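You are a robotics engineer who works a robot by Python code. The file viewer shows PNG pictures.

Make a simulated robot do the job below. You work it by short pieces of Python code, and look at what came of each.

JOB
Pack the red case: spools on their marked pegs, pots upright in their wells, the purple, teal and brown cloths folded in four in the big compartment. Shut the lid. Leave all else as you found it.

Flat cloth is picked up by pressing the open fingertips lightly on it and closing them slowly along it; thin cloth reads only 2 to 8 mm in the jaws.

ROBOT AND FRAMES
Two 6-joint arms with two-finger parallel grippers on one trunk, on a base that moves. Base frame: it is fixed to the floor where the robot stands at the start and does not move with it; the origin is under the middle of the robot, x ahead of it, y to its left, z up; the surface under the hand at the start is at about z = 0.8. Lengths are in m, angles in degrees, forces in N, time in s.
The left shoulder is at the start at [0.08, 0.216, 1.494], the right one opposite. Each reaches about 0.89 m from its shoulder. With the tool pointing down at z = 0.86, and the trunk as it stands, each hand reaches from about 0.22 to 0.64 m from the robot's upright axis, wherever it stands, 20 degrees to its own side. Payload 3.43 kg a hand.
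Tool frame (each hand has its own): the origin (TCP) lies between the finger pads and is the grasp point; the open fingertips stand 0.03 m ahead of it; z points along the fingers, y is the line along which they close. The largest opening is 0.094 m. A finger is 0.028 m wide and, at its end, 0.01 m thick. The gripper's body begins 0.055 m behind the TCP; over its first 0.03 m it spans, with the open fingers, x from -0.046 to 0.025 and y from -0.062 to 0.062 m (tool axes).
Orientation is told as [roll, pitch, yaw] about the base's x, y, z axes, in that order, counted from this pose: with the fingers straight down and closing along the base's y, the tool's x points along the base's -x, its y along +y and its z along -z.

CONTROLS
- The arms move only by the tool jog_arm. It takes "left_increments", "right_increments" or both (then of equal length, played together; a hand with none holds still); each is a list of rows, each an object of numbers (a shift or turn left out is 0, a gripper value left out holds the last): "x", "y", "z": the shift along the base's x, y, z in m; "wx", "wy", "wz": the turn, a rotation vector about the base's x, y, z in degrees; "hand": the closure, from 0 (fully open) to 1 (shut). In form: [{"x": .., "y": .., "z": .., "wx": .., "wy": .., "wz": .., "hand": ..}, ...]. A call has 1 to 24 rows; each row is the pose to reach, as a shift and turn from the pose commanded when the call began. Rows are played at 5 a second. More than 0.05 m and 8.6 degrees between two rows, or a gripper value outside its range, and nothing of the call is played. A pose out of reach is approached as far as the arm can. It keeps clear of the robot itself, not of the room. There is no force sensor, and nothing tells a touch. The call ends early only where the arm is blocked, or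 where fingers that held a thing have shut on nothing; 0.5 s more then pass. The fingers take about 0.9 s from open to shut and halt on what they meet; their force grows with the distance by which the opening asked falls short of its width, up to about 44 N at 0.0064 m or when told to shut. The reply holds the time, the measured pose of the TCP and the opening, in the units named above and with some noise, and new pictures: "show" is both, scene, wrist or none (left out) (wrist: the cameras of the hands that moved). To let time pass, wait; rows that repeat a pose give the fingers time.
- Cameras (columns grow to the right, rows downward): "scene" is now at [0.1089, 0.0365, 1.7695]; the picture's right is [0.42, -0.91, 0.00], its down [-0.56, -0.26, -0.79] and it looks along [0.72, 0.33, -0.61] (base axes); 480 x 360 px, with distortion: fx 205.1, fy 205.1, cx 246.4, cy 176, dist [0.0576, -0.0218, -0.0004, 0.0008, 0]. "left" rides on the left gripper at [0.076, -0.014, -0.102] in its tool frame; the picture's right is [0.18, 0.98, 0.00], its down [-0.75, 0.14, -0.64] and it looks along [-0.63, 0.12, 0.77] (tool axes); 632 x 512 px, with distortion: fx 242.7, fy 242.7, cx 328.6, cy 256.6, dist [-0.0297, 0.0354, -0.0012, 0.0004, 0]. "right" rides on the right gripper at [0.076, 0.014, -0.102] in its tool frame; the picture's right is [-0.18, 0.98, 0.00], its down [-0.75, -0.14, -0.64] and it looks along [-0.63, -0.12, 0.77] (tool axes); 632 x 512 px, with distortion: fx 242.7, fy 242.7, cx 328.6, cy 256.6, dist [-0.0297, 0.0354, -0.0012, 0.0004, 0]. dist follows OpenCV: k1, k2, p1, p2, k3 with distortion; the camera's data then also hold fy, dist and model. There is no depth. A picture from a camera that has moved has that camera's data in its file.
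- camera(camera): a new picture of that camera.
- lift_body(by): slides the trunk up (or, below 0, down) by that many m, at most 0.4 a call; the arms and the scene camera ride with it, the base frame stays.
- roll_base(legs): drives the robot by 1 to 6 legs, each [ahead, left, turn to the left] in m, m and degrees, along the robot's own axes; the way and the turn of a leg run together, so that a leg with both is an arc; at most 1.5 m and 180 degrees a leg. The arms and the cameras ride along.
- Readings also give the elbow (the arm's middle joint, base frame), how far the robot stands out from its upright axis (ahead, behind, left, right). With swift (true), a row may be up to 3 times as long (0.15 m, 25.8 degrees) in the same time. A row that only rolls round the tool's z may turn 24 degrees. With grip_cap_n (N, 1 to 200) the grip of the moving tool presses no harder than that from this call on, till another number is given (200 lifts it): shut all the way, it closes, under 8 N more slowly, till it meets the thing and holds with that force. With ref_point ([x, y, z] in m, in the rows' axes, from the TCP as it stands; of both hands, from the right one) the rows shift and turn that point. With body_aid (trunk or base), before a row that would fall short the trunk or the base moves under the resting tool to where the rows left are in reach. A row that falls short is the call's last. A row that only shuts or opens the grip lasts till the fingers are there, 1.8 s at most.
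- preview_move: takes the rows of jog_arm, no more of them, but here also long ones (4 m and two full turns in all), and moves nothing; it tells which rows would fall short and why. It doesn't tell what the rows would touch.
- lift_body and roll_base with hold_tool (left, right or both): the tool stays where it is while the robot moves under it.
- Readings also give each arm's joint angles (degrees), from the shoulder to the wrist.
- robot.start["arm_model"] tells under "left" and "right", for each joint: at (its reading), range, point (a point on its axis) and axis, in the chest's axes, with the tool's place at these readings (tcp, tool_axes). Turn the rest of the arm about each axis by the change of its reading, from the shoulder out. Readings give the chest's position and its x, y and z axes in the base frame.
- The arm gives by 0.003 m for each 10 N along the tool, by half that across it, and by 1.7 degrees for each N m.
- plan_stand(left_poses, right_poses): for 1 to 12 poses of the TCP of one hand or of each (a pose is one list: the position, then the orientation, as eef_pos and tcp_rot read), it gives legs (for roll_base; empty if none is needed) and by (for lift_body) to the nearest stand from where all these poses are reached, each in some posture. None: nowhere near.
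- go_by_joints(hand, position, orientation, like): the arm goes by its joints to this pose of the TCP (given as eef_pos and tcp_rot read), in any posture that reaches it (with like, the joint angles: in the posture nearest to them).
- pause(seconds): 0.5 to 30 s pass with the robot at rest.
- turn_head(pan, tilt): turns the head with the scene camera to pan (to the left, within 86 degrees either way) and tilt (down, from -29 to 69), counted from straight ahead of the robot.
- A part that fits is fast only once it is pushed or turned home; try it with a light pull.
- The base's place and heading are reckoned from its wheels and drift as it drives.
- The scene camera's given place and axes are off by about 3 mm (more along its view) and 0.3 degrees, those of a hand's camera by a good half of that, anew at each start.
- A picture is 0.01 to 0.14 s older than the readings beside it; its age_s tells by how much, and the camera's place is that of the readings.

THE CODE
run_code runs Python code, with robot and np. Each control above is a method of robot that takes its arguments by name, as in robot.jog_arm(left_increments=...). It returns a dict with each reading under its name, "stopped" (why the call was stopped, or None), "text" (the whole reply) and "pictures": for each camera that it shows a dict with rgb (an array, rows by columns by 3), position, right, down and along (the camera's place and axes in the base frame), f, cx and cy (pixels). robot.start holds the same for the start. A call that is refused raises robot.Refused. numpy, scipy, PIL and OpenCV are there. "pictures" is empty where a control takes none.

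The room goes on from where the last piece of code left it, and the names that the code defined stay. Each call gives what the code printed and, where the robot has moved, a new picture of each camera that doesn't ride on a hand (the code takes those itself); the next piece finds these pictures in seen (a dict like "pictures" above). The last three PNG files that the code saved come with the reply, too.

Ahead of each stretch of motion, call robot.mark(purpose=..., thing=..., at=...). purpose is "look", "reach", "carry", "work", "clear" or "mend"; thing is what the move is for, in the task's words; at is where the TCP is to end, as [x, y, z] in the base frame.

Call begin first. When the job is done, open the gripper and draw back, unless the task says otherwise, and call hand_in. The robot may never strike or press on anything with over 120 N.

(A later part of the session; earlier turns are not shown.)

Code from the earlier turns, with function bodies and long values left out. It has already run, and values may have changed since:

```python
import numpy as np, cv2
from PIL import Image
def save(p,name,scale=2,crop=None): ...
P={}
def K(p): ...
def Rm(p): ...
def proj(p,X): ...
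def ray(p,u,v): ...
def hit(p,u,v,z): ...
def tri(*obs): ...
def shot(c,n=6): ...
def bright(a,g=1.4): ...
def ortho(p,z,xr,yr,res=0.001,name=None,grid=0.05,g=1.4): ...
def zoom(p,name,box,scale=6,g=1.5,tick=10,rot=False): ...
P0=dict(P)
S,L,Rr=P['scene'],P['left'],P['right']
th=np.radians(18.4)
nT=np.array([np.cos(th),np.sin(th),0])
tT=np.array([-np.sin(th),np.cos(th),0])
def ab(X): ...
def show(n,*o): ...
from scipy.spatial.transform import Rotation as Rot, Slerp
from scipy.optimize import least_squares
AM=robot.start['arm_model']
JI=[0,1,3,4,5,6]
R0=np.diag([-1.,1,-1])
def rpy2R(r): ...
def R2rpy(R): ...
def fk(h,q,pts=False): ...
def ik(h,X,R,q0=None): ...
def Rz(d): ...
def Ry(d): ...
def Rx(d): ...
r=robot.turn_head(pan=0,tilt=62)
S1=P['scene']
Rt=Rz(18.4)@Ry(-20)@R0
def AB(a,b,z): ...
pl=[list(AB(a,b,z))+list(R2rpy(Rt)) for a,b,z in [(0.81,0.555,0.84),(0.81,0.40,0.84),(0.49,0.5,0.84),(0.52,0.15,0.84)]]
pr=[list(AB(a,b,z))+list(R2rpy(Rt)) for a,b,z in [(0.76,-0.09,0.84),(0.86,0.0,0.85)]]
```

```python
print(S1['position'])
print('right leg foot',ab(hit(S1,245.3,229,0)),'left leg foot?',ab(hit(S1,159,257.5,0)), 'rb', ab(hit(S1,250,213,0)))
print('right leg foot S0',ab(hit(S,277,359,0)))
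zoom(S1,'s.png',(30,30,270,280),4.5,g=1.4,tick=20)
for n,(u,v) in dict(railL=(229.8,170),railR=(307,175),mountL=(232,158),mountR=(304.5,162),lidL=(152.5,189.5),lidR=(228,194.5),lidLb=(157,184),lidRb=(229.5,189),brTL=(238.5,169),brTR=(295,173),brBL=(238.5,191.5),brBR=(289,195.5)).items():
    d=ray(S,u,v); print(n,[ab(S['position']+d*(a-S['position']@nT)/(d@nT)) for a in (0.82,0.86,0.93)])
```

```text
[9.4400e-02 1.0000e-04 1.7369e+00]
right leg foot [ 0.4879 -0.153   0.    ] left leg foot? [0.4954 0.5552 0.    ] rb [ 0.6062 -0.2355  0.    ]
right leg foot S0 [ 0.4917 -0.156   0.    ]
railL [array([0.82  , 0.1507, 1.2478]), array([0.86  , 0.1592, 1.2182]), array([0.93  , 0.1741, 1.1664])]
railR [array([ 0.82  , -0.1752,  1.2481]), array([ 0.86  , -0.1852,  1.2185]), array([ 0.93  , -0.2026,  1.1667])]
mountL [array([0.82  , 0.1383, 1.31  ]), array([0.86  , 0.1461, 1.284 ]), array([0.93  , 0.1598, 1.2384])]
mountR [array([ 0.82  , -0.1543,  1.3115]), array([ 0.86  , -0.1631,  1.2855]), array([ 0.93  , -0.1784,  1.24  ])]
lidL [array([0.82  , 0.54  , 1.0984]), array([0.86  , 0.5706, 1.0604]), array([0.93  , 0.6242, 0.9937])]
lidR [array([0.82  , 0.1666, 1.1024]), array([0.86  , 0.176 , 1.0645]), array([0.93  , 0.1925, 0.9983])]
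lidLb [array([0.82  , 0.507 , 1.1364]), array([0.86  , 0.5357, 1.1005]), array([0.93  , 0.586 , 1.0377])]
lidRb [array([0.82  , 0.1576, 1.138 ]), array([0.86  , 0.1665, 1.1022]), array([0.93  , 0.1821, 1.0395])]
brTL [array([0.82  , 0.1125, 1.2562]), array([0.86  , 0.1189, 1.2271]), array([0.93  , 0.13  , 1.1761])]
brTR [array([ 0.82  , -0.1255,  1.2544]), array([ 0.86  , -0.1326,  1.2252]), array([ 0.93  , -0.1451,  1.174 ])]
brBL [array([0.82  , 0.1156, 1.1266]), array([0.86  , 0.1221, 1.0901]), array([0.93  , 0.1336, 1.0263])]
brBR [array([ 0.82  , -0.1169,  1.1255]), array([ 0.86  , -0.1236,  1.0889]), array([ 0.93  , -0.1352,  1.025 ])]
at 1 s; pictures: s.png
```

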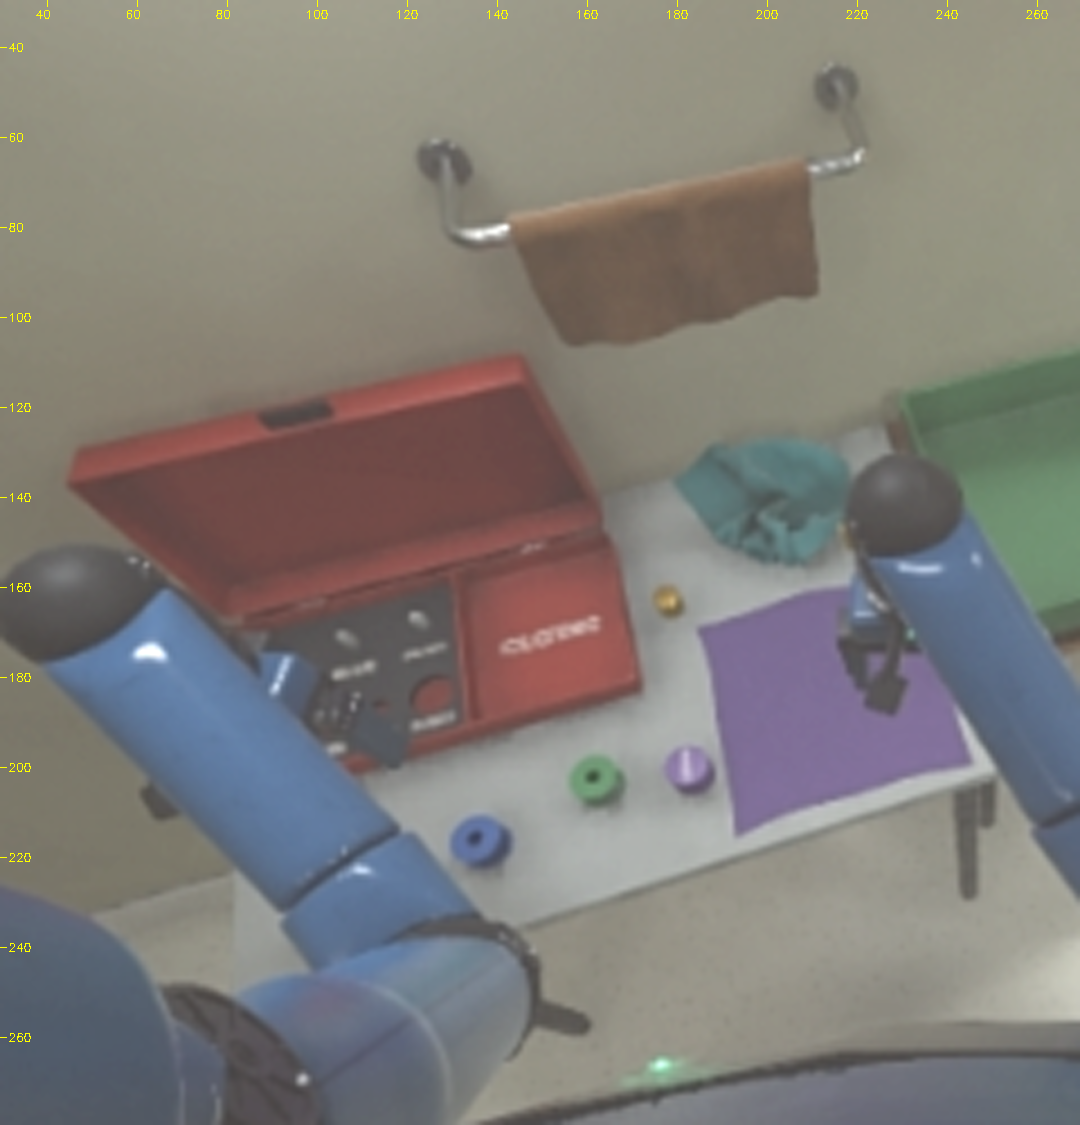

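```python
tgt=0.16*nT+0.25*tT-np.array([-0.003,0.0016,0])
d=Rz(-0.2-9.1)@tgt/0.9958
robot.mark(purpose='reach',thing='spools and red case',at=list(AB(0.55,0.78,0.97)))
r=robot.roll_base(legs=[[float(d[0]),float(d[1]),18.2]])
print(r['text'])
P['scene']=shot('scene',8); S2=P['scene']; L2=shot('left',8); R2=shot('right',8)
zoom(S2,'s.png',(100,20,400,280),4,g=1.4,tick=20)
save(dict(rgb=bright(L2['rgb'])),'l.png',2);save(dict(rgb=bright(R2['rgb'])),'r.png',2)
```

```text
clock: 3.9
left_eef_pos: [0.2777, 0.9098, 1.0497]
left_tcp_rot: [-0.1, 0.0, 18.6]
left_opening: 0.094
left_joint angles: [45.5, 16.2, 0.0, 98.7, 0.0, -114.9, -45.4]
left_elbow: [0.145, 0.635, 1.156]
right_eef_pos: [0.496, 0.4762, 1.0502]
right_tcp_rot: [-0.2, 0.1, 18.5]
right_opening: 0.094
right_joint angles: [-35.1, 19.4, 0.0, 93.9, 0.0, -113.4, 35.0]
right_elbow: [0.314, 0.228, 1.164]
trunk travel left (down, up): [-0.825, 0.015]
robot x, y, heading: [0.0765, 0.2817, 18.7]
stands out: [0.51, 0.41, 0.59, 0.36]
chest position: [0.0777, 0.2847, 1.4936]
chest axes: [[0.9481, 0.3179, -0.0007], [-0.3179, 0.9481, -0.0015], [0.0002, 0.0017, 1.0]]
head pan, tilt: [-0.1, 62.1]
at 4 s; pictures: scene, s.png, l.png, r.png
```

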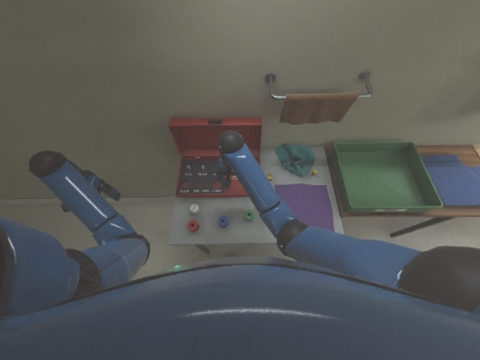

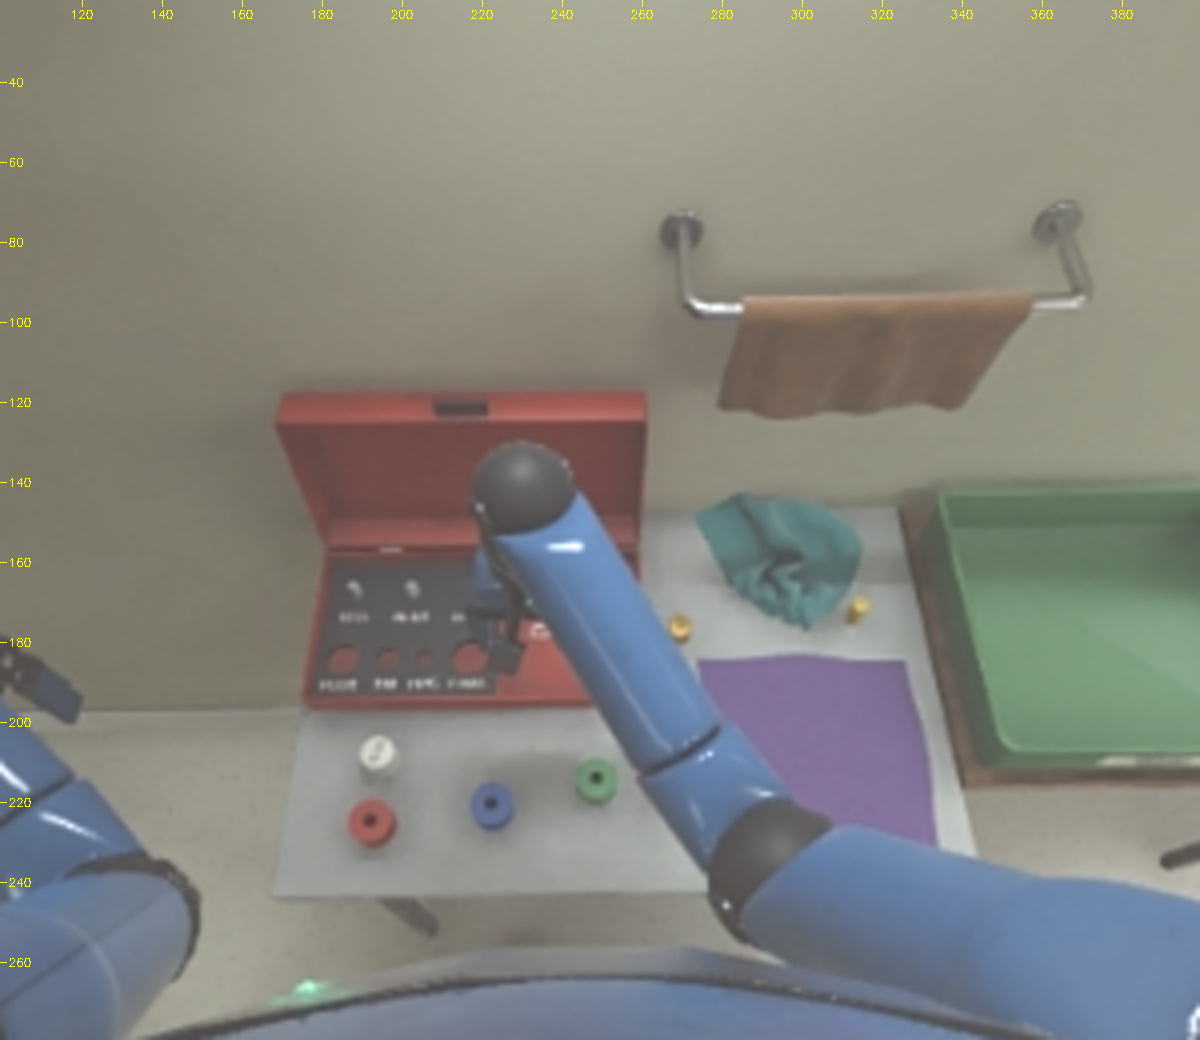

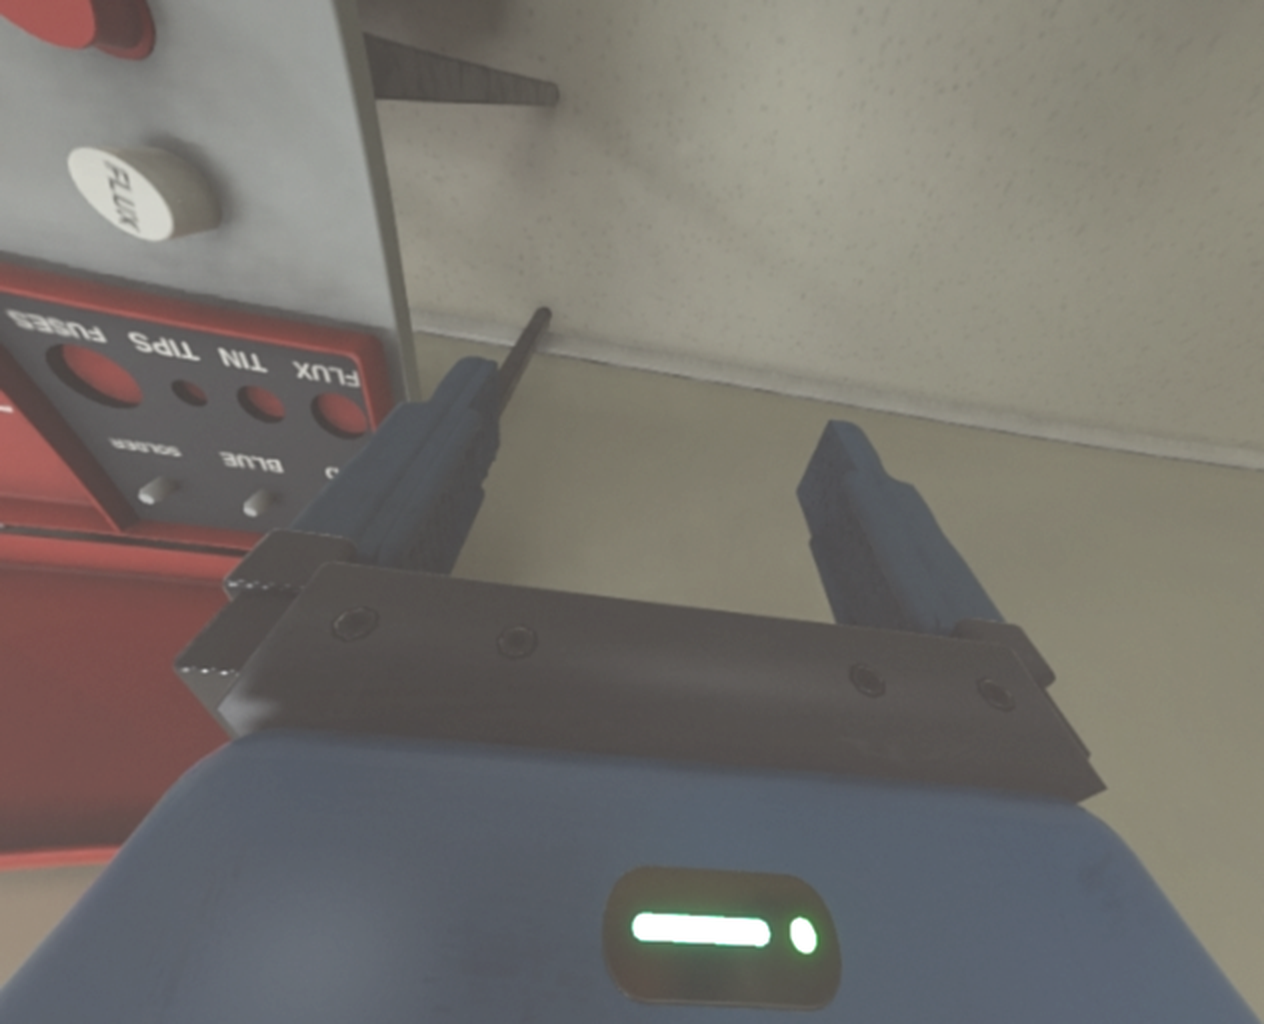

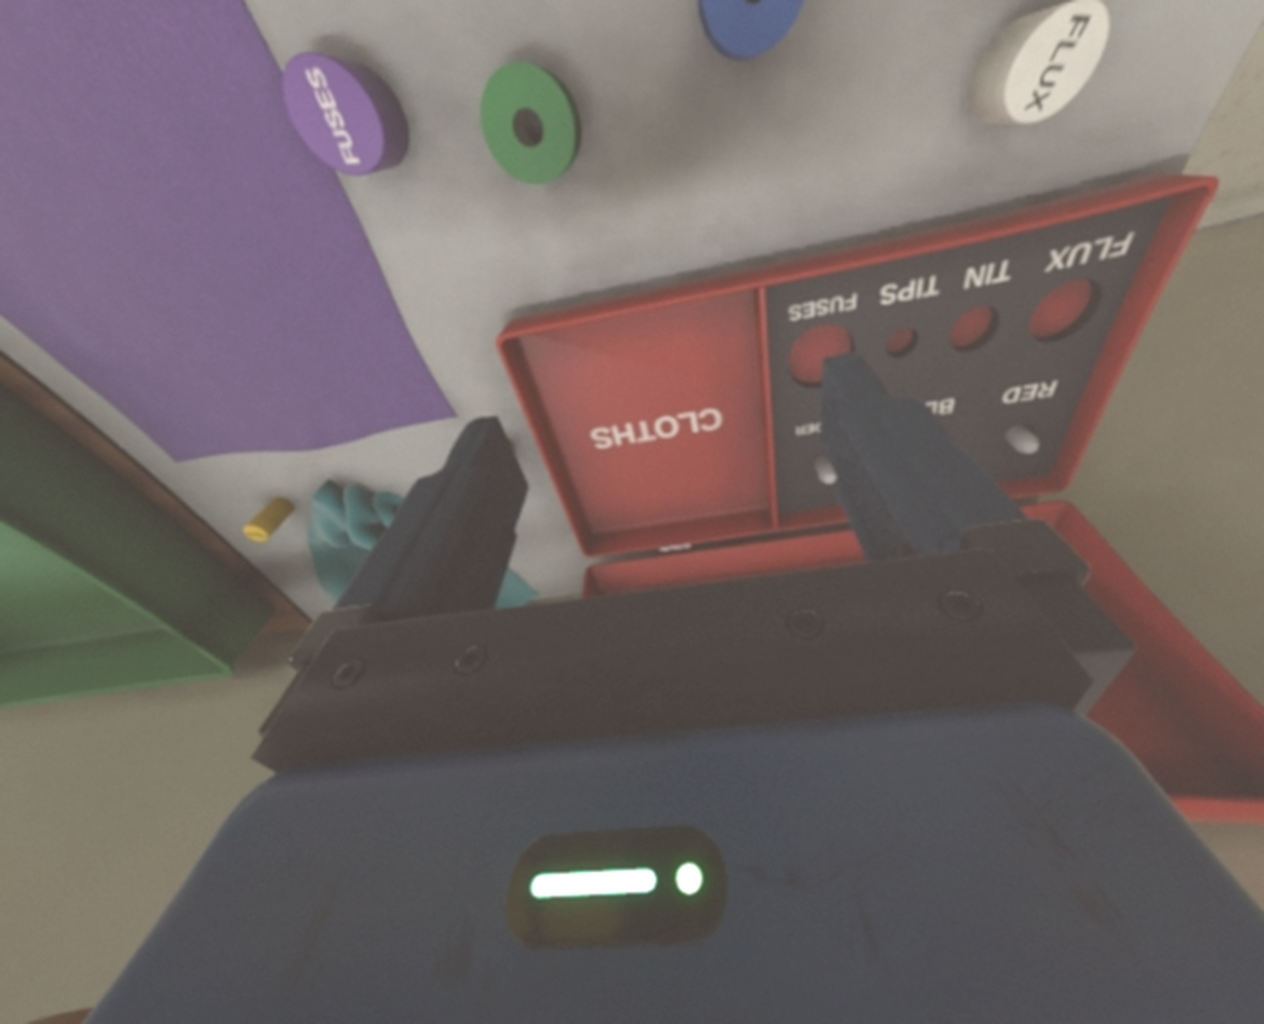

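```python
TH=18.4; W=Rz(TH)   # table frame -> base frame
def toT(p):
    q=dict(p)
    for k in ['position','right','down','along']: q[k]=W.T@np.asarray(p[k])
    return q
_shot=shot
def shotT(c,n=6): return toT(_shot(c,n))
S2,L2,R2=toT(S2),toT(L2),toT(R2)
S0,L0,R0p=toT(P0['scene']),toT(P0['left']),toT(P0['right'])
a=ortho(L2,0.808,(0.62,0.9),(0.15,0.65),0.0004,'l.png',grid=0.02)
a=ortho(R2,0.808,(0.62,0.9),(0.15,0.65),0.0004,'r.png',grid=0.02)
a=ortho(S2,0.80,(0.40,1.0),(-0.25,0.65),0.00075,'s.png')
```

```text
at 4 s; pictures: l.png, r.png, s.png
```

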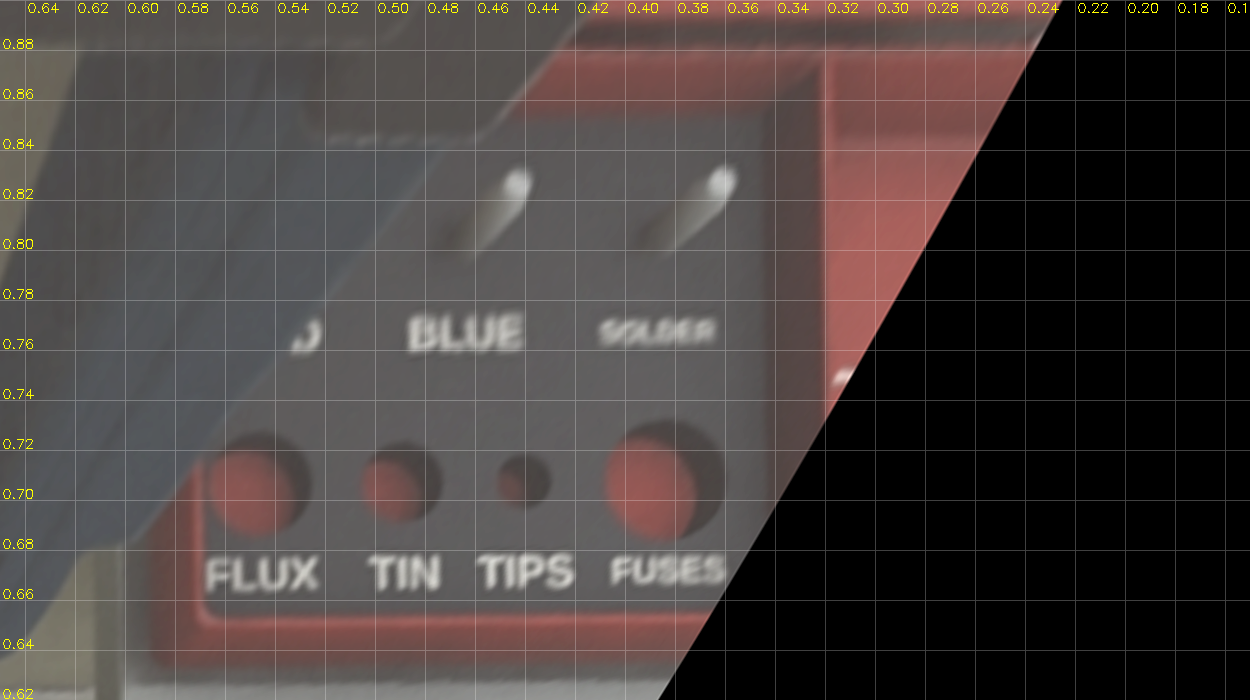

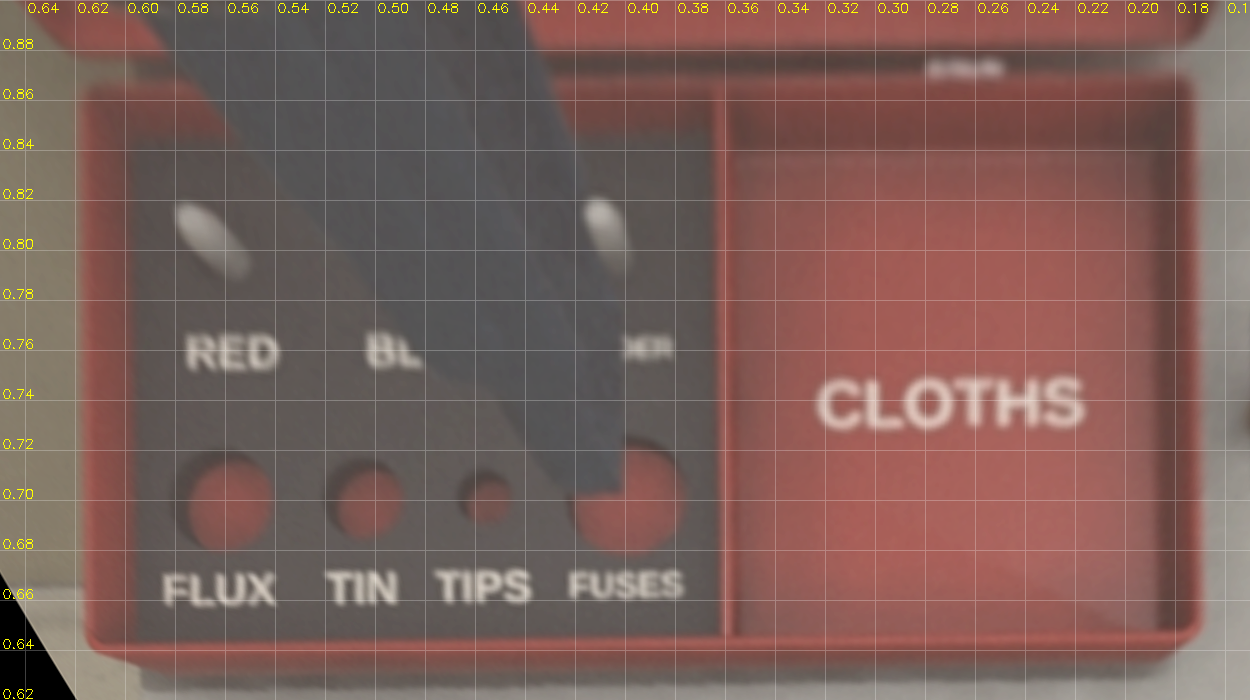

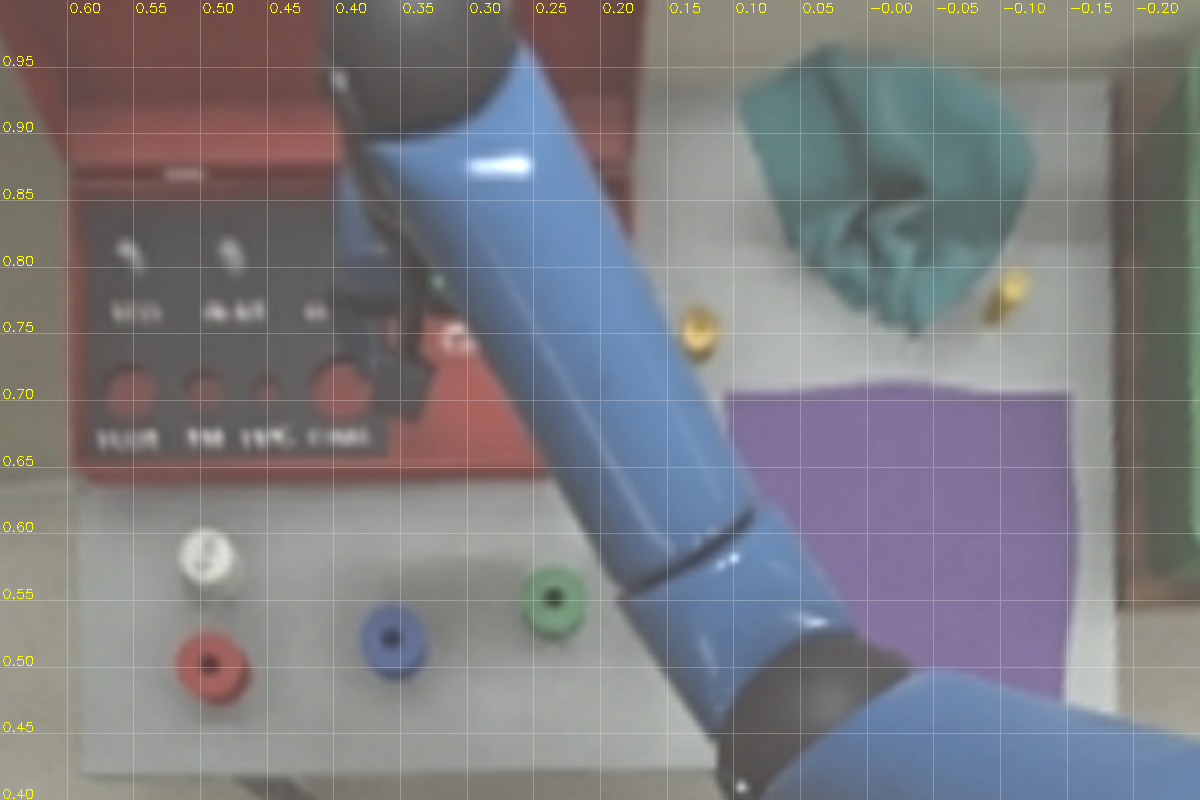

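```python
from scipy.ndimage import map_coordinates, gaussian_filter1d
def edge_pts(p,c,r,z,dr=0.004,angs=None,thr=3):
    """image points of the strongest colour edge near a horizontal circle"""
    angs=np.arange(0,360,6) if angs is None else np.asarray(angs)
    rr=np.linspace(r-dr,r+dr,41); out=[]
    img=p['rgb'].astype(float)
    for t in np.radians(angs):
        X=np.stack([c[0]+rr*np.cos(t),c[1]+rr*np.sin(t),np.full_like(rr,z)],-1); uv=proj(p,X)
        if uv.min()<1 or uv[:,0].max()>img.shape[1]-2 or uv[:,1].max()>img.shape[0]-2: continue
        prof=np.stack([map_coordinates(img[...,k],[uv[:,1],uv[:,0]],order=1) for k in range(3)],-1)
        L_=np.linalg.norm(uv[-1]-uv[0])/40
        g=np.linalg.norm(gaussian_filter1d(prof,max(1,0.6/L_),axis=0,order=1),axis=1)/L_
        i=int(np.argmax(g))
        if 1<i<39 and g[i]>thr: out.append(uv[i])
    return np.array(out).reshape(-1,2)
def hits(p,uv,z):
    n=cv2.undistortPointsIter(np.asarray(uv,float).reshape(-1,1,2),K(p),np.array(p['dist'],float),None,None,(3,100,1e-9)).reshape(-1,2)
    d=np.c_[n,np.ones(len(n))]@Rm(p); return p['position']+d*((z-p['position'][2])/d[:,2])[:,None]
def circ(p,c,r,z,dr=0.004,angs=None,thr=3,fixr=False,it=3):
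    c=np.array(c[:2],float)
    for k in range(it):
        uv=edge_pts(p,c,r,z,dr if k==0 else max(0.0015,dr*0.6**k),angs,thr); X=hits(p,uv,z)[:,:2]
        s=least_squares(lambda v:np.linalg.norm(X-v[:2],axis=1)-(r if fixr else v[2]),np.r_[c,r],loss='cauchy',f_scale=0.0004)
        c=s.x[:2]; r=r if fixr else s.x[2]
    return np.r_[c,z],r,len(X),float(np.median(np.abs(s.fun)))
def tri3(*obs):
    A=np.zeros((3,3)); b=np.zeros(3); ds=[]
    for p,X in obs:
        d=X-p['position']; d=d/np.linalg.norm(d); ds.append(d); M=np.eye(3)-np.outer(d,d); A+=M; b+=M@p['position']
    Y=np.linalg.solve(A,b); return Y,[float(np.linalg.norm(np.cross(Y-p['position'],d))) for (p,_),d in zip(obs,ds)]
np.set_printoptions(precision=4,suppress=True,linewidth=150)
L2b=shotT('left',10); R2b=shotT('right',10); S2b=shotT('scene',10)
print(L2['position'],L2b['position'],R2['position'],R2b['position'])
print(robot.camera(camera='left')['text'])
for n,cl,cr,r in [('flux',(0.706,0.547),(0.699,0.562),0.0205),('tin',(0.707,0.490),(0.70,0.505),0.016),('tips',(0.7075,0.441),(0.701,0.456),0.011),('fuses',(0.708,0.384),(0.701,0.40),0.024)]:
    a=circ(L2b,cl,r,0.808,0.002,thr=2); b=circ(R2b,cr,r,0.808,0.002,thr=2)
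    print(n,a,b,tri3((L2b,a[0]),(R2b,b[0])))
```

```text
[0.4749 0.7609 1.1521] [0.4749 0.7609 1.1521] [0.544  0.309  1.1534] [0.544  0.309  1.1534]
taken
flux (array([0.7062, 0.5463, 0.808 ]), np.float64(0.020528298753783786), 60, 7.509241494207952e-05) (array([0.7   , 0.5618, 0.808 ]), np.float64(0.02051855868903238), 60, 6.535092186208714e-05) (array([0.6964, 0.5539, 0.8198]), [0.0015466451692722667, 0.0015466451692721928])
tin (array([0.7071, 0.4895, 0.808 ]), np.float64(0.01608594297360987), 60, 4.279835990987982e-05) (array([0.7007, 0.505 , 0.808 ]), np.float64(0.01596949876991876), 60, 6.034211941784509e-05) (array([0.6972, 0.4991, 0.8197]), [0.0016630621194815712, 0.001663062119481406])
tips (array([0.7076, 0.4406, 0.808 ]), np.float64(0.010795345526779333), 60, 5.4526576408020326e-05) (array([0.7013, 0.4562, 0.808 ]), np.float64(0.011025196097506119), 60, 4.788519509204073e-05) (array([0.6978, 0.4519, 0.8196]), [0.0016680939592857084, 0.0016680939592854404])
fuses (array([0.7083, 0.3838, 0.808 ]), np.float64(0.024167662534177146), 60, 4.882683537326543e-05) (array([0.7018, 0.4001, 0.808 ]), np.float64(0.024085027911638454), 46, 5.303139348297736e-05) (array([0.6982, 0.3974, 0.8199]), [0.0016747770741874246, 0.0016747770741872593])
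at 4 s; pictures: none, as the robot has not moved
```

```python
from scipy.interpolate import PchipInterpolator, CubicHermiteSpline
ST={'r':r if isinstance(r,dict) else None}
CMD={}; HAND={'left':0.0,'right':0.0}
def meas(h):
    r=ST['r']; return W.T@np.array(r[h+'_eef_pos']), W.T@rpy2R(r[h+'_tcp_rot'])
def sync(*hs):
    for h in hs or ('left','right'): CMD[h]=meas(h)
def TR(yaw=0,tilt=0,roll=0,spin=0): return Rz(yaw)@Ry(-tilt)@Rx(roll)@Rz(spin)@R0
def op(w): return float(np.clip(1-w/0.094,0,1))
def status(r=None):
    r=r or ST['r']
    for h in ('left','right'):
        p,R=meas(h); print(h,p,'rpy',np.round(R2rpy(R),1),'open',r[h+'_opening'],'err',np.round((p-CMD[h][0])*1000,1) if h in CMD else '', 'q',r[h+'_joint angles'])
    print('t',r['clock'],'chest',W.T@np.array(r['chest position']),'stopped',r['stopped'])
def build(wps,v=0.04,w=7.5):
    """wps: list of {hand:(p,R,closure), 'n':rows}; None keeps a value"""
    hs=[h for h in ('left','right') if any(h in x for x in wps)]
    seq={h:[(CMD[h][0],CMD[h][1],HAND[h])] for h in hs}; ns=[]
    for x in wps:
        n=1
        for h in hs:
            p0,Ra,g0=seq[h][-1]; e=tuple(x.get(h,(None,)))+(None,None)
            p=p0 if e[0] is None else np.array(e[0],float); R=Ra if e[1] is None else e[1]; g=g0 if e[2] is None else e[2]
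            seq[h].append((p,R,g))
            n=max(n,np.linalg.norm(p-p0)/x.get('v',v),np.degrees(Rot.from_matrix(R@Ra.T).magnitude())/w)
        ns.append(max(n,x.get('n',0)))
    ns=np.array(ns,float)
    for k in range(60):
        N=int(np.ceil(ns.sum()-1e-6)); t=np.r_[0,np.cumsum(ns)]*N/ns.sum(); tt=np.arange(1,N+1); out={}; bad=np.zeros(len(ns),bool)
        for h in hs:
            Pp=np.array([s[0] for s in seq[h]])
            d=PchipInterpolator(t,Pp).derivative()(t); d[0]=0.6*(Pp[1]-Pp[0])/(t[1]-t[0]); d[-1]=0.4*(Pp[-1]-Pp[-2])/(t[-1]-t[-2])
            pp=CubicHermiteSpline(t,Pp,d)(tt)
            RR=Slerp(t,Rot.from_matrix(np.array([s[1] for s in seq[h]])))(np.clip(tt,0,t[-1])).as_matrix()
            gg=np.interp(tt,t,[s[2] for s in seq[h]])
            out[h]=list(zip(pp,RR,gg))
            st=np.linalg.norm(np.diff(np.vstack([Pp[:1],pp]),axis=0),axis=1)
            for i in np.where(st>0.0495)[0]: bad[min(len(ns)-1,np.searchsorted(t,i+0.5)-1)]=True
        if not bad.any(): break
        ns[bad]*=1.05
    return out
def torows(h,poses):
    p0,Ra=CMD[h]; rows=[]
    for p,R,g in poses:
        d=W@(p-p0); rv=W@np.degrees(Rot.from_matrix(R@Ra.T).as_rotvec())
        rows.append(dict(x=float(d[0]),y=float(d[1]),z=float(d[2]),wx=float(rv[0]),wy=float(rv[1]),wz=float(rv[2]),hand=float(np.clip(g,0,1))))
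    return rows
def play(out,quiet=False,**kw):
    N=len(next(iter(out.values()))); k=int(np.ceil(N/24)); cuts=[round(i*N/k) for i in range(k+1)]
    for i0,i1 in zip(cuts,cuts[1:]):
        r=robot.jog_arm(**{h+'_increments':torows(h,o[i0:i1]) for h,o in out.items()},**kw); ST['r']=r
        for h,o in out.items(): CMD[h]=(o[i1-1][0],o[i1-1][1]); HAND[h]=o[i1-1][2]
        if r['stopped']:
            print('STOPPED',r['text']); status(); sync(*out.keys()); return False
    if not quiet: print(N,'rows'); status()
    return True
def go(wps,v=0.04,w=7.5,**kw): return play(build(wps,v,w),**kw)
def prev(wps,v=0.04,w=7.5):
    out=build(wps,v,w); N=len(next(iter(out.values()))); idx=np.unique(np.linspace(0,N-1,min(N,24)).round().astype(int))
    print(N,'rows:',robot.preview_move(**{h+'_increments':torows(h,[o[i] for i in idx]) for h,o in out.items()})['text'])
def mark(purpose,thing,p): robot.mark(purpose=purpose,thing=thing,at=[float(x) for x in W@np.array(p,float)])
def view(p,name,s=2,g=1.4,flip=True):
    im=bright(p['rgb'],g); im=im[::-1,::-1] if flip else im
    Image.fromarray(np.ascontiguousarray(im)).resize((int(im.shape[1]*s),int(im.shape[0]*s)),Image.LANCZOS).save(name)
LOG=[]
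def cam(c,n=6):
    p=shotT(c,n)
    if c!='scene': p['tcp']=meas(c); p['open']=ST['r'][c+'_opening']
    p['name']=c; LOG.append(p); p['i']=len(LOG)-1; return p
r0=robot.camera(camera='left'); print(r0.keys())
ST['r']=dict(zip(['left_eef_pos','left_tcp_rot','right_eef_pos','right_tcp_rot','left_opening','right_opening'],[[0.2777, 0.9098, 1.0497],[-0.1, 0.0, 18.6],[0.496, 0.4762, 1.0502],[-0.2, 0.1, 18.5],0.094,0.094]))
L2=cam('left',10); R2=cam('right',10); S2=cam('scene',10)
mark('reach','red spool',[0.55,0.77,0.95])
ST['r']=robot.lift_body(by=-0.09); sync(); status()
wp=[{'left':([0.47,0.60,0.955],TR(0,12),None),'right':([0.60,0.15,0.97],TR(0,12),None)},{'left':([0.455,0.50,0.925],TR(0,20),op(0.08)),'right':([0.60,0.0,0.98],TR(0,20),None)}]
prev(wp)
```

```text
dict_keys(['stopped', 'text', 'taken', 'pictures'])
left [0.5504 0.7741 0.9616] rpy [ 0.  -0.1  0.2] open 0.094 err [0. 0. 0.] q [45.5, 16.2, 0.0, 98.7, 0.0, -114.8, -45.4]
right [0.6204 0.2934 0.9615] rpy [-0.1  0.   0.1] open 0.094 err [0. 0. 0.] q [-35.0, 19.4, 0.0, 93.9, 0.0, -113.4, 35.0]
t 5.6 chest [0.1626 0.2432 1.4041] stopped None
9 rows: left hand would fall short: row 5, 6, 7, 8, 9 (row 5: the arm would meet the robot's body; short by 0.006 m and 0.0 degrees; the last pose is in reach with the trunk moved by -0.05 m; with body_aid the robot looks for a place from which the rows are in reach)
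at 6 s; pictures: scene
```

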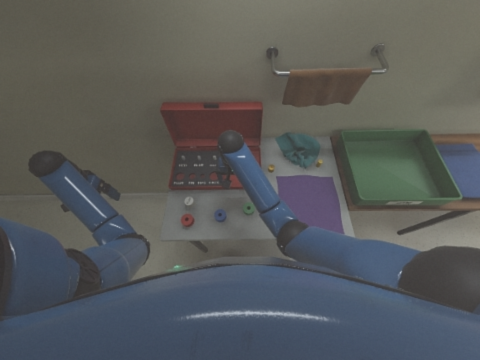

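```python
def can(h,p,R):
    t=robot.preview_move(**{h+'_increments':torows(h,[(np.array(p,float),R,HAND[h])])})['text']; return t
for tilt in [0,8,15]:
    for p in [[0.46,0.50,0.92],[0.487,0.49,0.845],[0.487,0.49,0.92],[0.797,0.555,0.86],[0.797,0.40,0.86],[0.797,0.40,0.92],[0.515,0.355,0.845],[0.54,0.235,0.845],[0.52,0.145,0.85],[0.73,0.13,0.85]]:
        print(tilt,p,can('left',p,TR(0,tilt))[:200])
```

```text
0 [0.46, 0.5, 0.92] left hand would fall short: row 1 (row 1: joint 5 at its end (1 is at the shoulder); short by 0.255 m and 0.0 degrees; another posture of the arm reaches the last pose; with body_aid the robot looks f
0 [0.487, 0.49, 0.845] every row is in reach
0 [0.487, 0.49, 0.92] left hand would fall short: row 1 (row 1: joint 5 at its end (1 is at the shoulder); short by 0.257 m and 0.0 degrees; another posture of the arm reaches the last pose; with body_aid the robot looks f
0 [0.797, 0.555, 0.86] every row is in reach
0 [0.797, 0.4, 0.86] every row is in reach
0 [0.797, 0.4, 0.92] every row is in reach
0 [0.515, 0.355, 0.845] left hand would fall short: row 1 (row 1: the arm would meet the other arm; short by 0.005 m and 0.0 degrees; the last pose is in reach with the trunk moved by 0.05 m; with body_aid the robot looks fo
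0 [0.54, 0.235, 0.845] left hand would fall short: row 1 (row 1: the arm would meet the other arm; short by 0.134 m and 0.0 degrees; the last pose is in reach with the trunk moved by 0.05 m; with body_aid the robot looks fo
0 [0.52, 0.145, 0.85] left hand would fall short: row 1 (row 1: the arm would meet the other arm; short by 0.228 m and 0.0 degrees; the last pose is in reach with the trunk moved by 0.1 m; with body_aid the robot looks for
0 [0.73, 0.13, 0.85] left hand would fall short: row 1 (row 1: the arm would meet the other arm; short by 0.266 m and 0.0 degrees; no clear posture reaches the last pose from here; it does with the base 0.0 m ahead and -0
8 [0.46, 0.5, 0.92] every row is in reach
8 [0.487, 0.49, 0.845] every row is in reach
8 [0.487, 0.49, 0.92] every row is in reach
8 [0.797, 0.555, 0.86] every row is in reach
8 [0.797, 0.4, 0.86] every row is in reach
8 [0.797, 0.4, 0.92] every row is in reach
8 [0.515, 0.355, 0.845] every row is in reach
8 [0.54, 0.235, 0.845] left hand would fall short: row 1 (row 1: the arm would meet the other arm; short by 0.136 m and 2.0 degrees; the last pose is in reach with the trunk moved by 0.05 m; with body_aid the robot looks fo
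8 [0.52, 0.145, 0.85] left hand would fall short: row 1 (row 1: the arm would meet the other arm; short by 0.226 m and 2.0 degrees; the last pose is in reach with the trunk moved by 0.1 m; with body_aid the robot looks for
8 [0.73, 0.13, 0.85] left hand would fall short: row 1 (row 1: the arm would meet the other arm; short by 0.272 m and 3.0 degrees; no clear posture reaches the last pose from here; it does with the base 0.0 m ahead and 0.
15 [0.46, 0.5, 0.92] left hand would fall short: row 1 (row 1: the arm would meet the robot's body; short by 0.068 m and 3.0 degrees; another posture of the arm reaches the last pose; with body_aid the robot looks for a p
15 [0.487, 0.49, 0.845] every row is in reach
15 [0.487, 0.49, 0.92] every row is in reach
15 [0.797, 0.555, 0.86] every row is in reach
15 [0.797, 0.4, 0.86] every row is in reach
15 [0.797, 0.4, 0.92] every row is in reach
15 [0.515, 0.355, 0.845] every row is in reach
15 [0.54, 0.235, 0.845] left hand would fall short: row 1 (row 1: the arm would meet the other arm; short by 0.129 m and 3.0 degrees; the last pose is in reach with the trunk moved by 0.05 m; with body_aid the robot looks fo
15 [0.52, 0.145, 0.85] left hand would fall short: row 1 (row 1: the arm would meet the other arm; short by 0.217 m and 5.0 degrees; the last pose is in reach with the trunk moved by 0.1 m; with body_aid the robot looks for
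15 [0.73, 0.13, 0.85] left hand would fall short: row 1 (row 1: the arm would meet the other arm; short by 0.274 m and 6.0 degrees; no clear posture reaches the last pose from here; it does with the base 0.0 m ahead and 0.
at 6 s; pictures: scene
```

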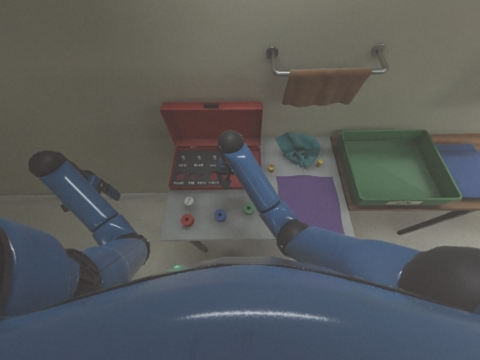

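```python
L3=cam('left',8); R3=cam('right',8); S3=cam('scene',8)
T10=TR(0,10)
wp=[{'left':([0.505,0.60,0.945],TR(0,8),None),'right':([0.61,0.10,0.965],TR(0,8),None)},{'left':([0.482,0.495,0.91],T10,op(0.08)),'right':([0.62,-0.09,0.965],T10,None)}]
prev(wp)
mark('reach','red spool',[0.482,0.495,0.91])
go(wp)
L4=cam('left',10); R4=cam('right',10); S4=cam('scene',8)
view(L4,'l.png'); view(R4,'r.png')
```

```text
10 rows: every row is in reach
10 rows
left [0.4813 0.4948 0.909 ] rpy [ 0.  -9.7  0. ] open 0.08 err [-0.7 -0.2 -1. ] q [9.9, -23.0, 0.0, 129.5, 1.7, -97.0, -9.6]
right [ 0.6198 -0.0899  0.9645] rpy [  0.2 -10.1   0.1] open 0.094 err [-0.2  0.1 -0.5] q [19.2, 4.4, 0.0, 114.5, 3.7, -109.3, -17.8]
t 8.4 chest [0.1626 0.243  1.4041] stopped None
at 8 s; pictures: scene, l.png, r.png
```

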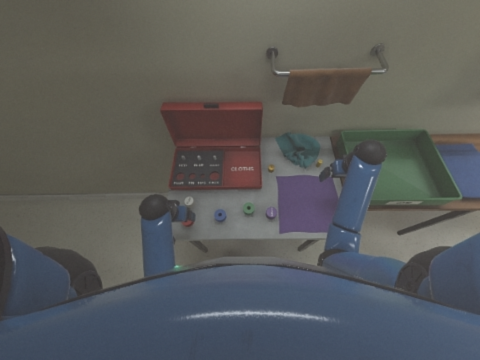

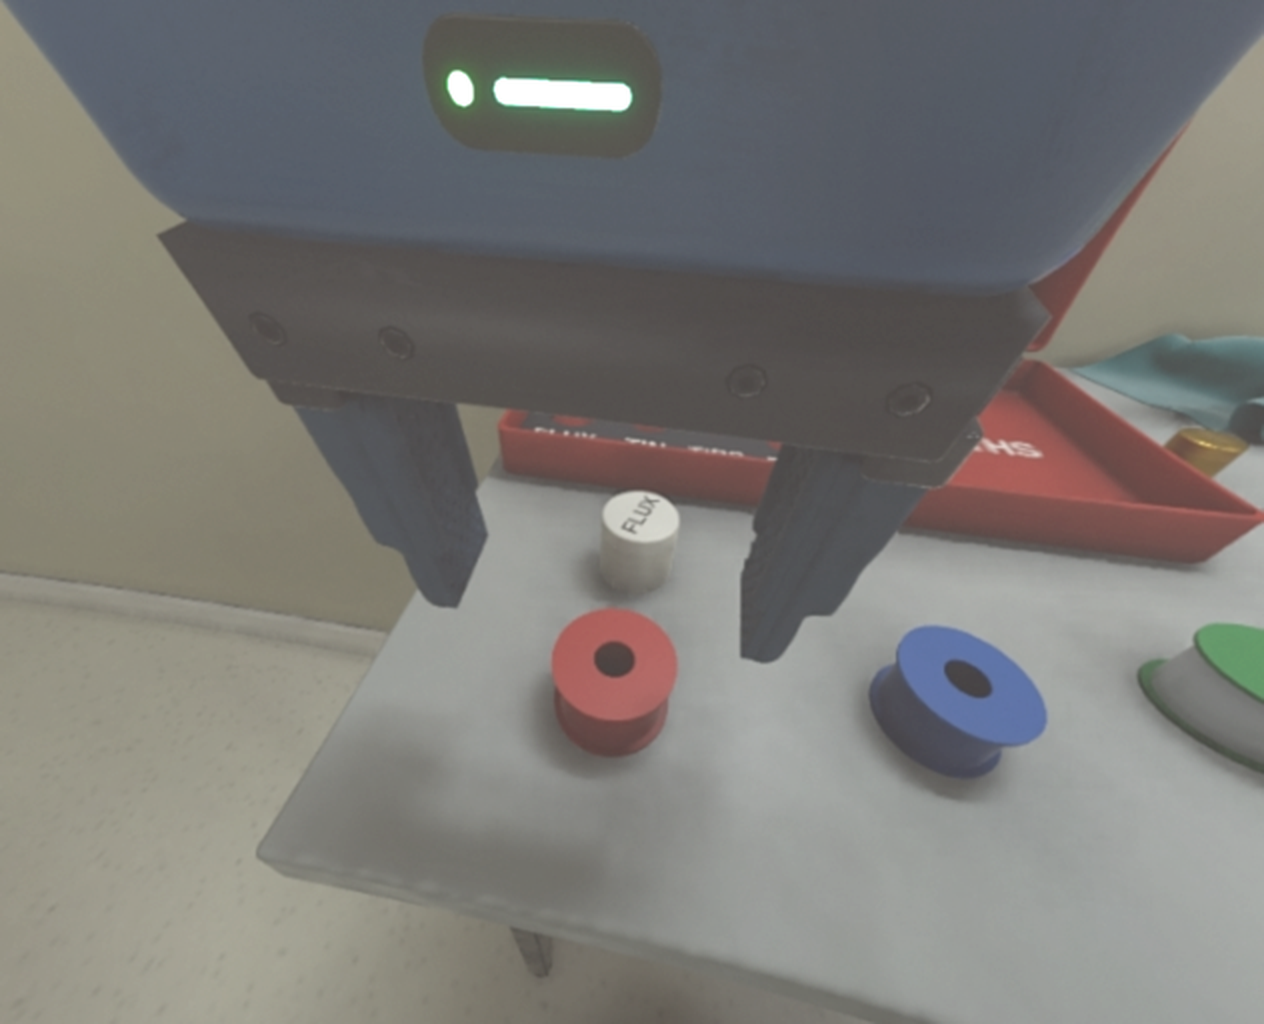

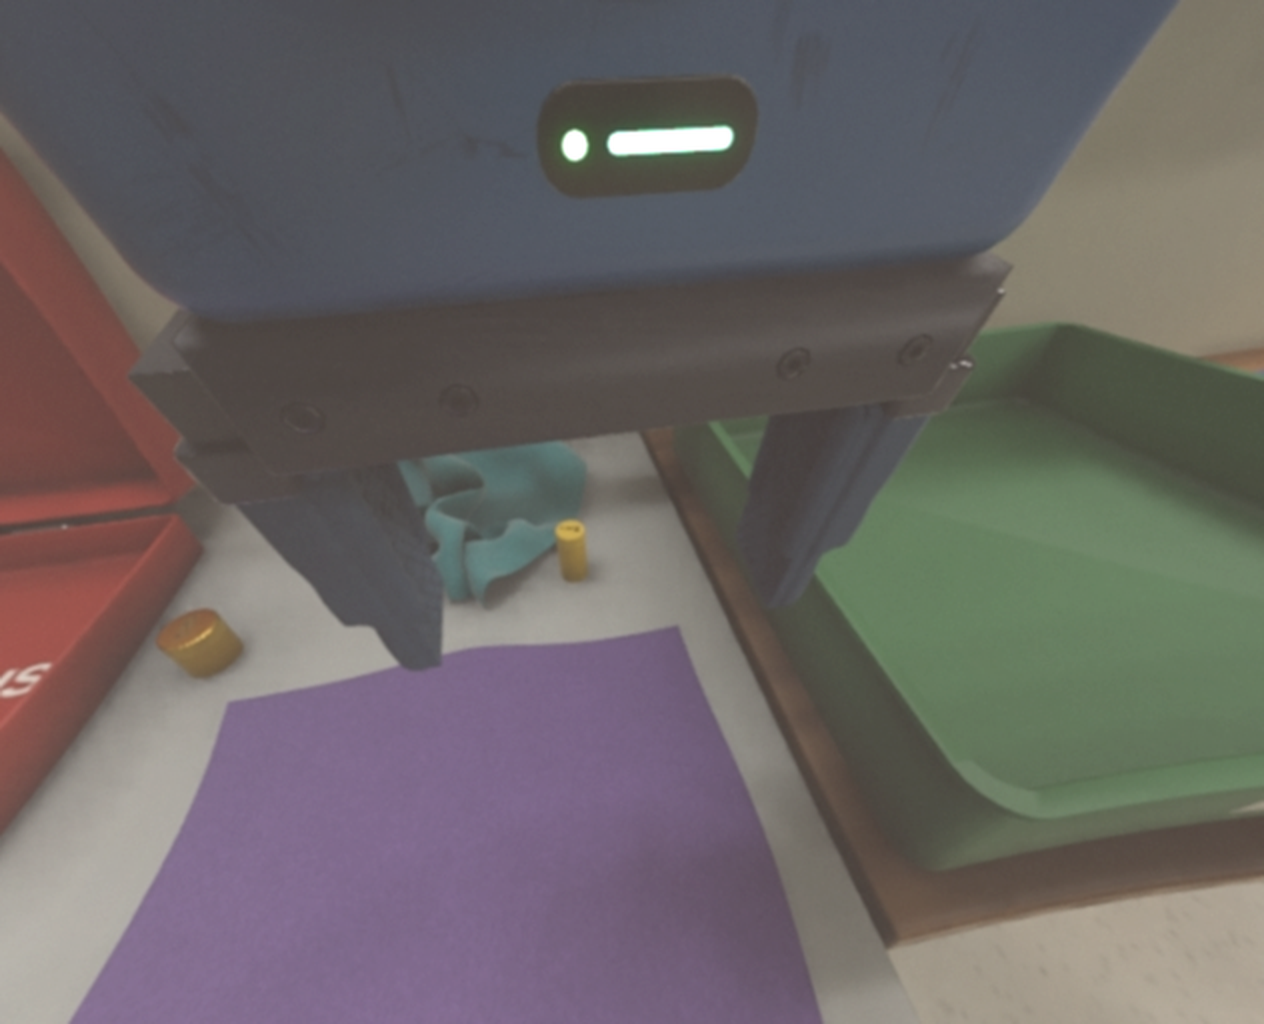

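```python
def unflip(x,y,s=2): return 631-( (x+0.5)/s-0.5), 511-((y+0.5)/s-0.5)
def H(p,x,y,z,s=2): return hit(p,*unflip(x,y,s),z)
def multi(ps,c,r,z,dr=0.005,angs=None,cs=None):
    obs=[]
    for i,p in enumerate(ps):
        f=circ(p,c if cs is None else cs[i],r,z,dr,angs); print('  ',p['name'],p['i'],f[0],round(f[1],4),f[2],round(f[3],5)); obs.append((p,f[0]))
    if len(ps)>1: print('  =>',tri3(*obs))
print('flux top',H(L4,640,517,0.845)); multi([L2,L3,L4,R2,R3],H(L4,640,517,0.845),0.018,0.845,0.005)
multi([L2,L3,L4],H(L4,640,517,0.845),0.018,0.845,0.005)
print('red top'); multi([L4],H(L4,614,660,0.83),0.025,0.83,0.003); multi([L4],H(L4,614,660,0.83),0.008,0.83,0.002)
print('red bottom'); multi([L4],H(L4,614,660,0.83),0.025,0.803,0.003,angs=np.arange(120,240,4))
print('blue top'); multi([L4],H(L4,968,678,0.83),0.025,0.83,0.003); multi([L4],H(L4,968,678,0.83),0.008,0.83,0.002)
print('green'); multi([R2,R3],(0.54,0.237),0.008,0.83,0.004)
print('wells')
for c,rr in [((0.6964,0.5539),0.02),((0.6972,0.4991),0.0155),((0.6978,0.4519),0.0105),((0.6982,0.3974),0.0233)]:
    multi([L2,L3],c,rr,0.8197,0.003); multi([R2,R3],c,rr,0.8197,0.003)
view(L3,'l.png'); view(R3,'r.png')
```

```text
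flux top [0.5633 0.4908 0.845 ]
   left 0 [0.5687 0.4943 0.845 ] 0.0183 60 5e-05
Traceback (most recent call last):
  File "code14", line 9, in <module>
    print('flux top',H(L4,640,517,0.845)); multi([L2,L3,L4,R2,R3],H(L4,640,517,0.845),0.018,0.845,0.005)
                                           ~~~~~^^^^^^^^^^^^^^^^^^^^^^^^^^^^^^^^^^^^^^^^^^^^^^^^^^^^^^^^
  File "code14", line 7, in multi
    f=circ(p,c if cs is None else cs[i],r,z,dr,angs); print('  ',p['name'],p['i'],f[0],round(f[1],4),f[2],round(f[3],5)); obs.append((p,f[0]))
  File "code10", line 23, in circ
    uv=edge_pts(p,c,r,z,dr if k==0 else max(0.0015,dr*0.6**k),angs,thr); X=hits(p,uv,z)[:,:2]
                                                                           ~~~~^^^^^^^^
  File "code10", line 18, in hits
    n=cv2.undistortPointsIter(np.asarray(uv,float).reshape(-1,1,2),K(p),np.array(p['dist'],float),None,None,(3,100,1e-9)).reshape(-1,2)
      ~~~~~~~~~~~~~~~~~~~~~~~^^^^^^^^^^^^^^^^^^^^^^^^^^^^^^^^^^^^^^^^^^^^^^^^^^^^^^^^^^^^^^^^^^^^^^^^^^^^^^^^^^^^^^^^^^^^
cv2.error: OpenCV(4.12.0) /io/opencv/modules/calib3d/src/undistort.dispatch.cpp:347: error: (-215:Assertion failed) CV_IS_MAT(_src) && CV_IS_MAT(_dst) && (_src->rows == 1 || _src->cols == 1) && (_dst->rows == 1 || _dst->cols == 1) && _src->cols + _src->rows - 1 == _dst->rows + _dst->cols - 1 && (CV_MAT_TYPE(_src->type) == CV_32FC2 || CV_MAT_TYPE(_src->type) == CV_64FC2) && (CV_MAT_TYPE(_dst->type) == CV_32FC2 || CV_MAT_TYPE(_dst->type) == CV_64FC2) in function 'cvUndistortPointsInternal'
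at 8 s; pictures: none, as the robot has not moved
```

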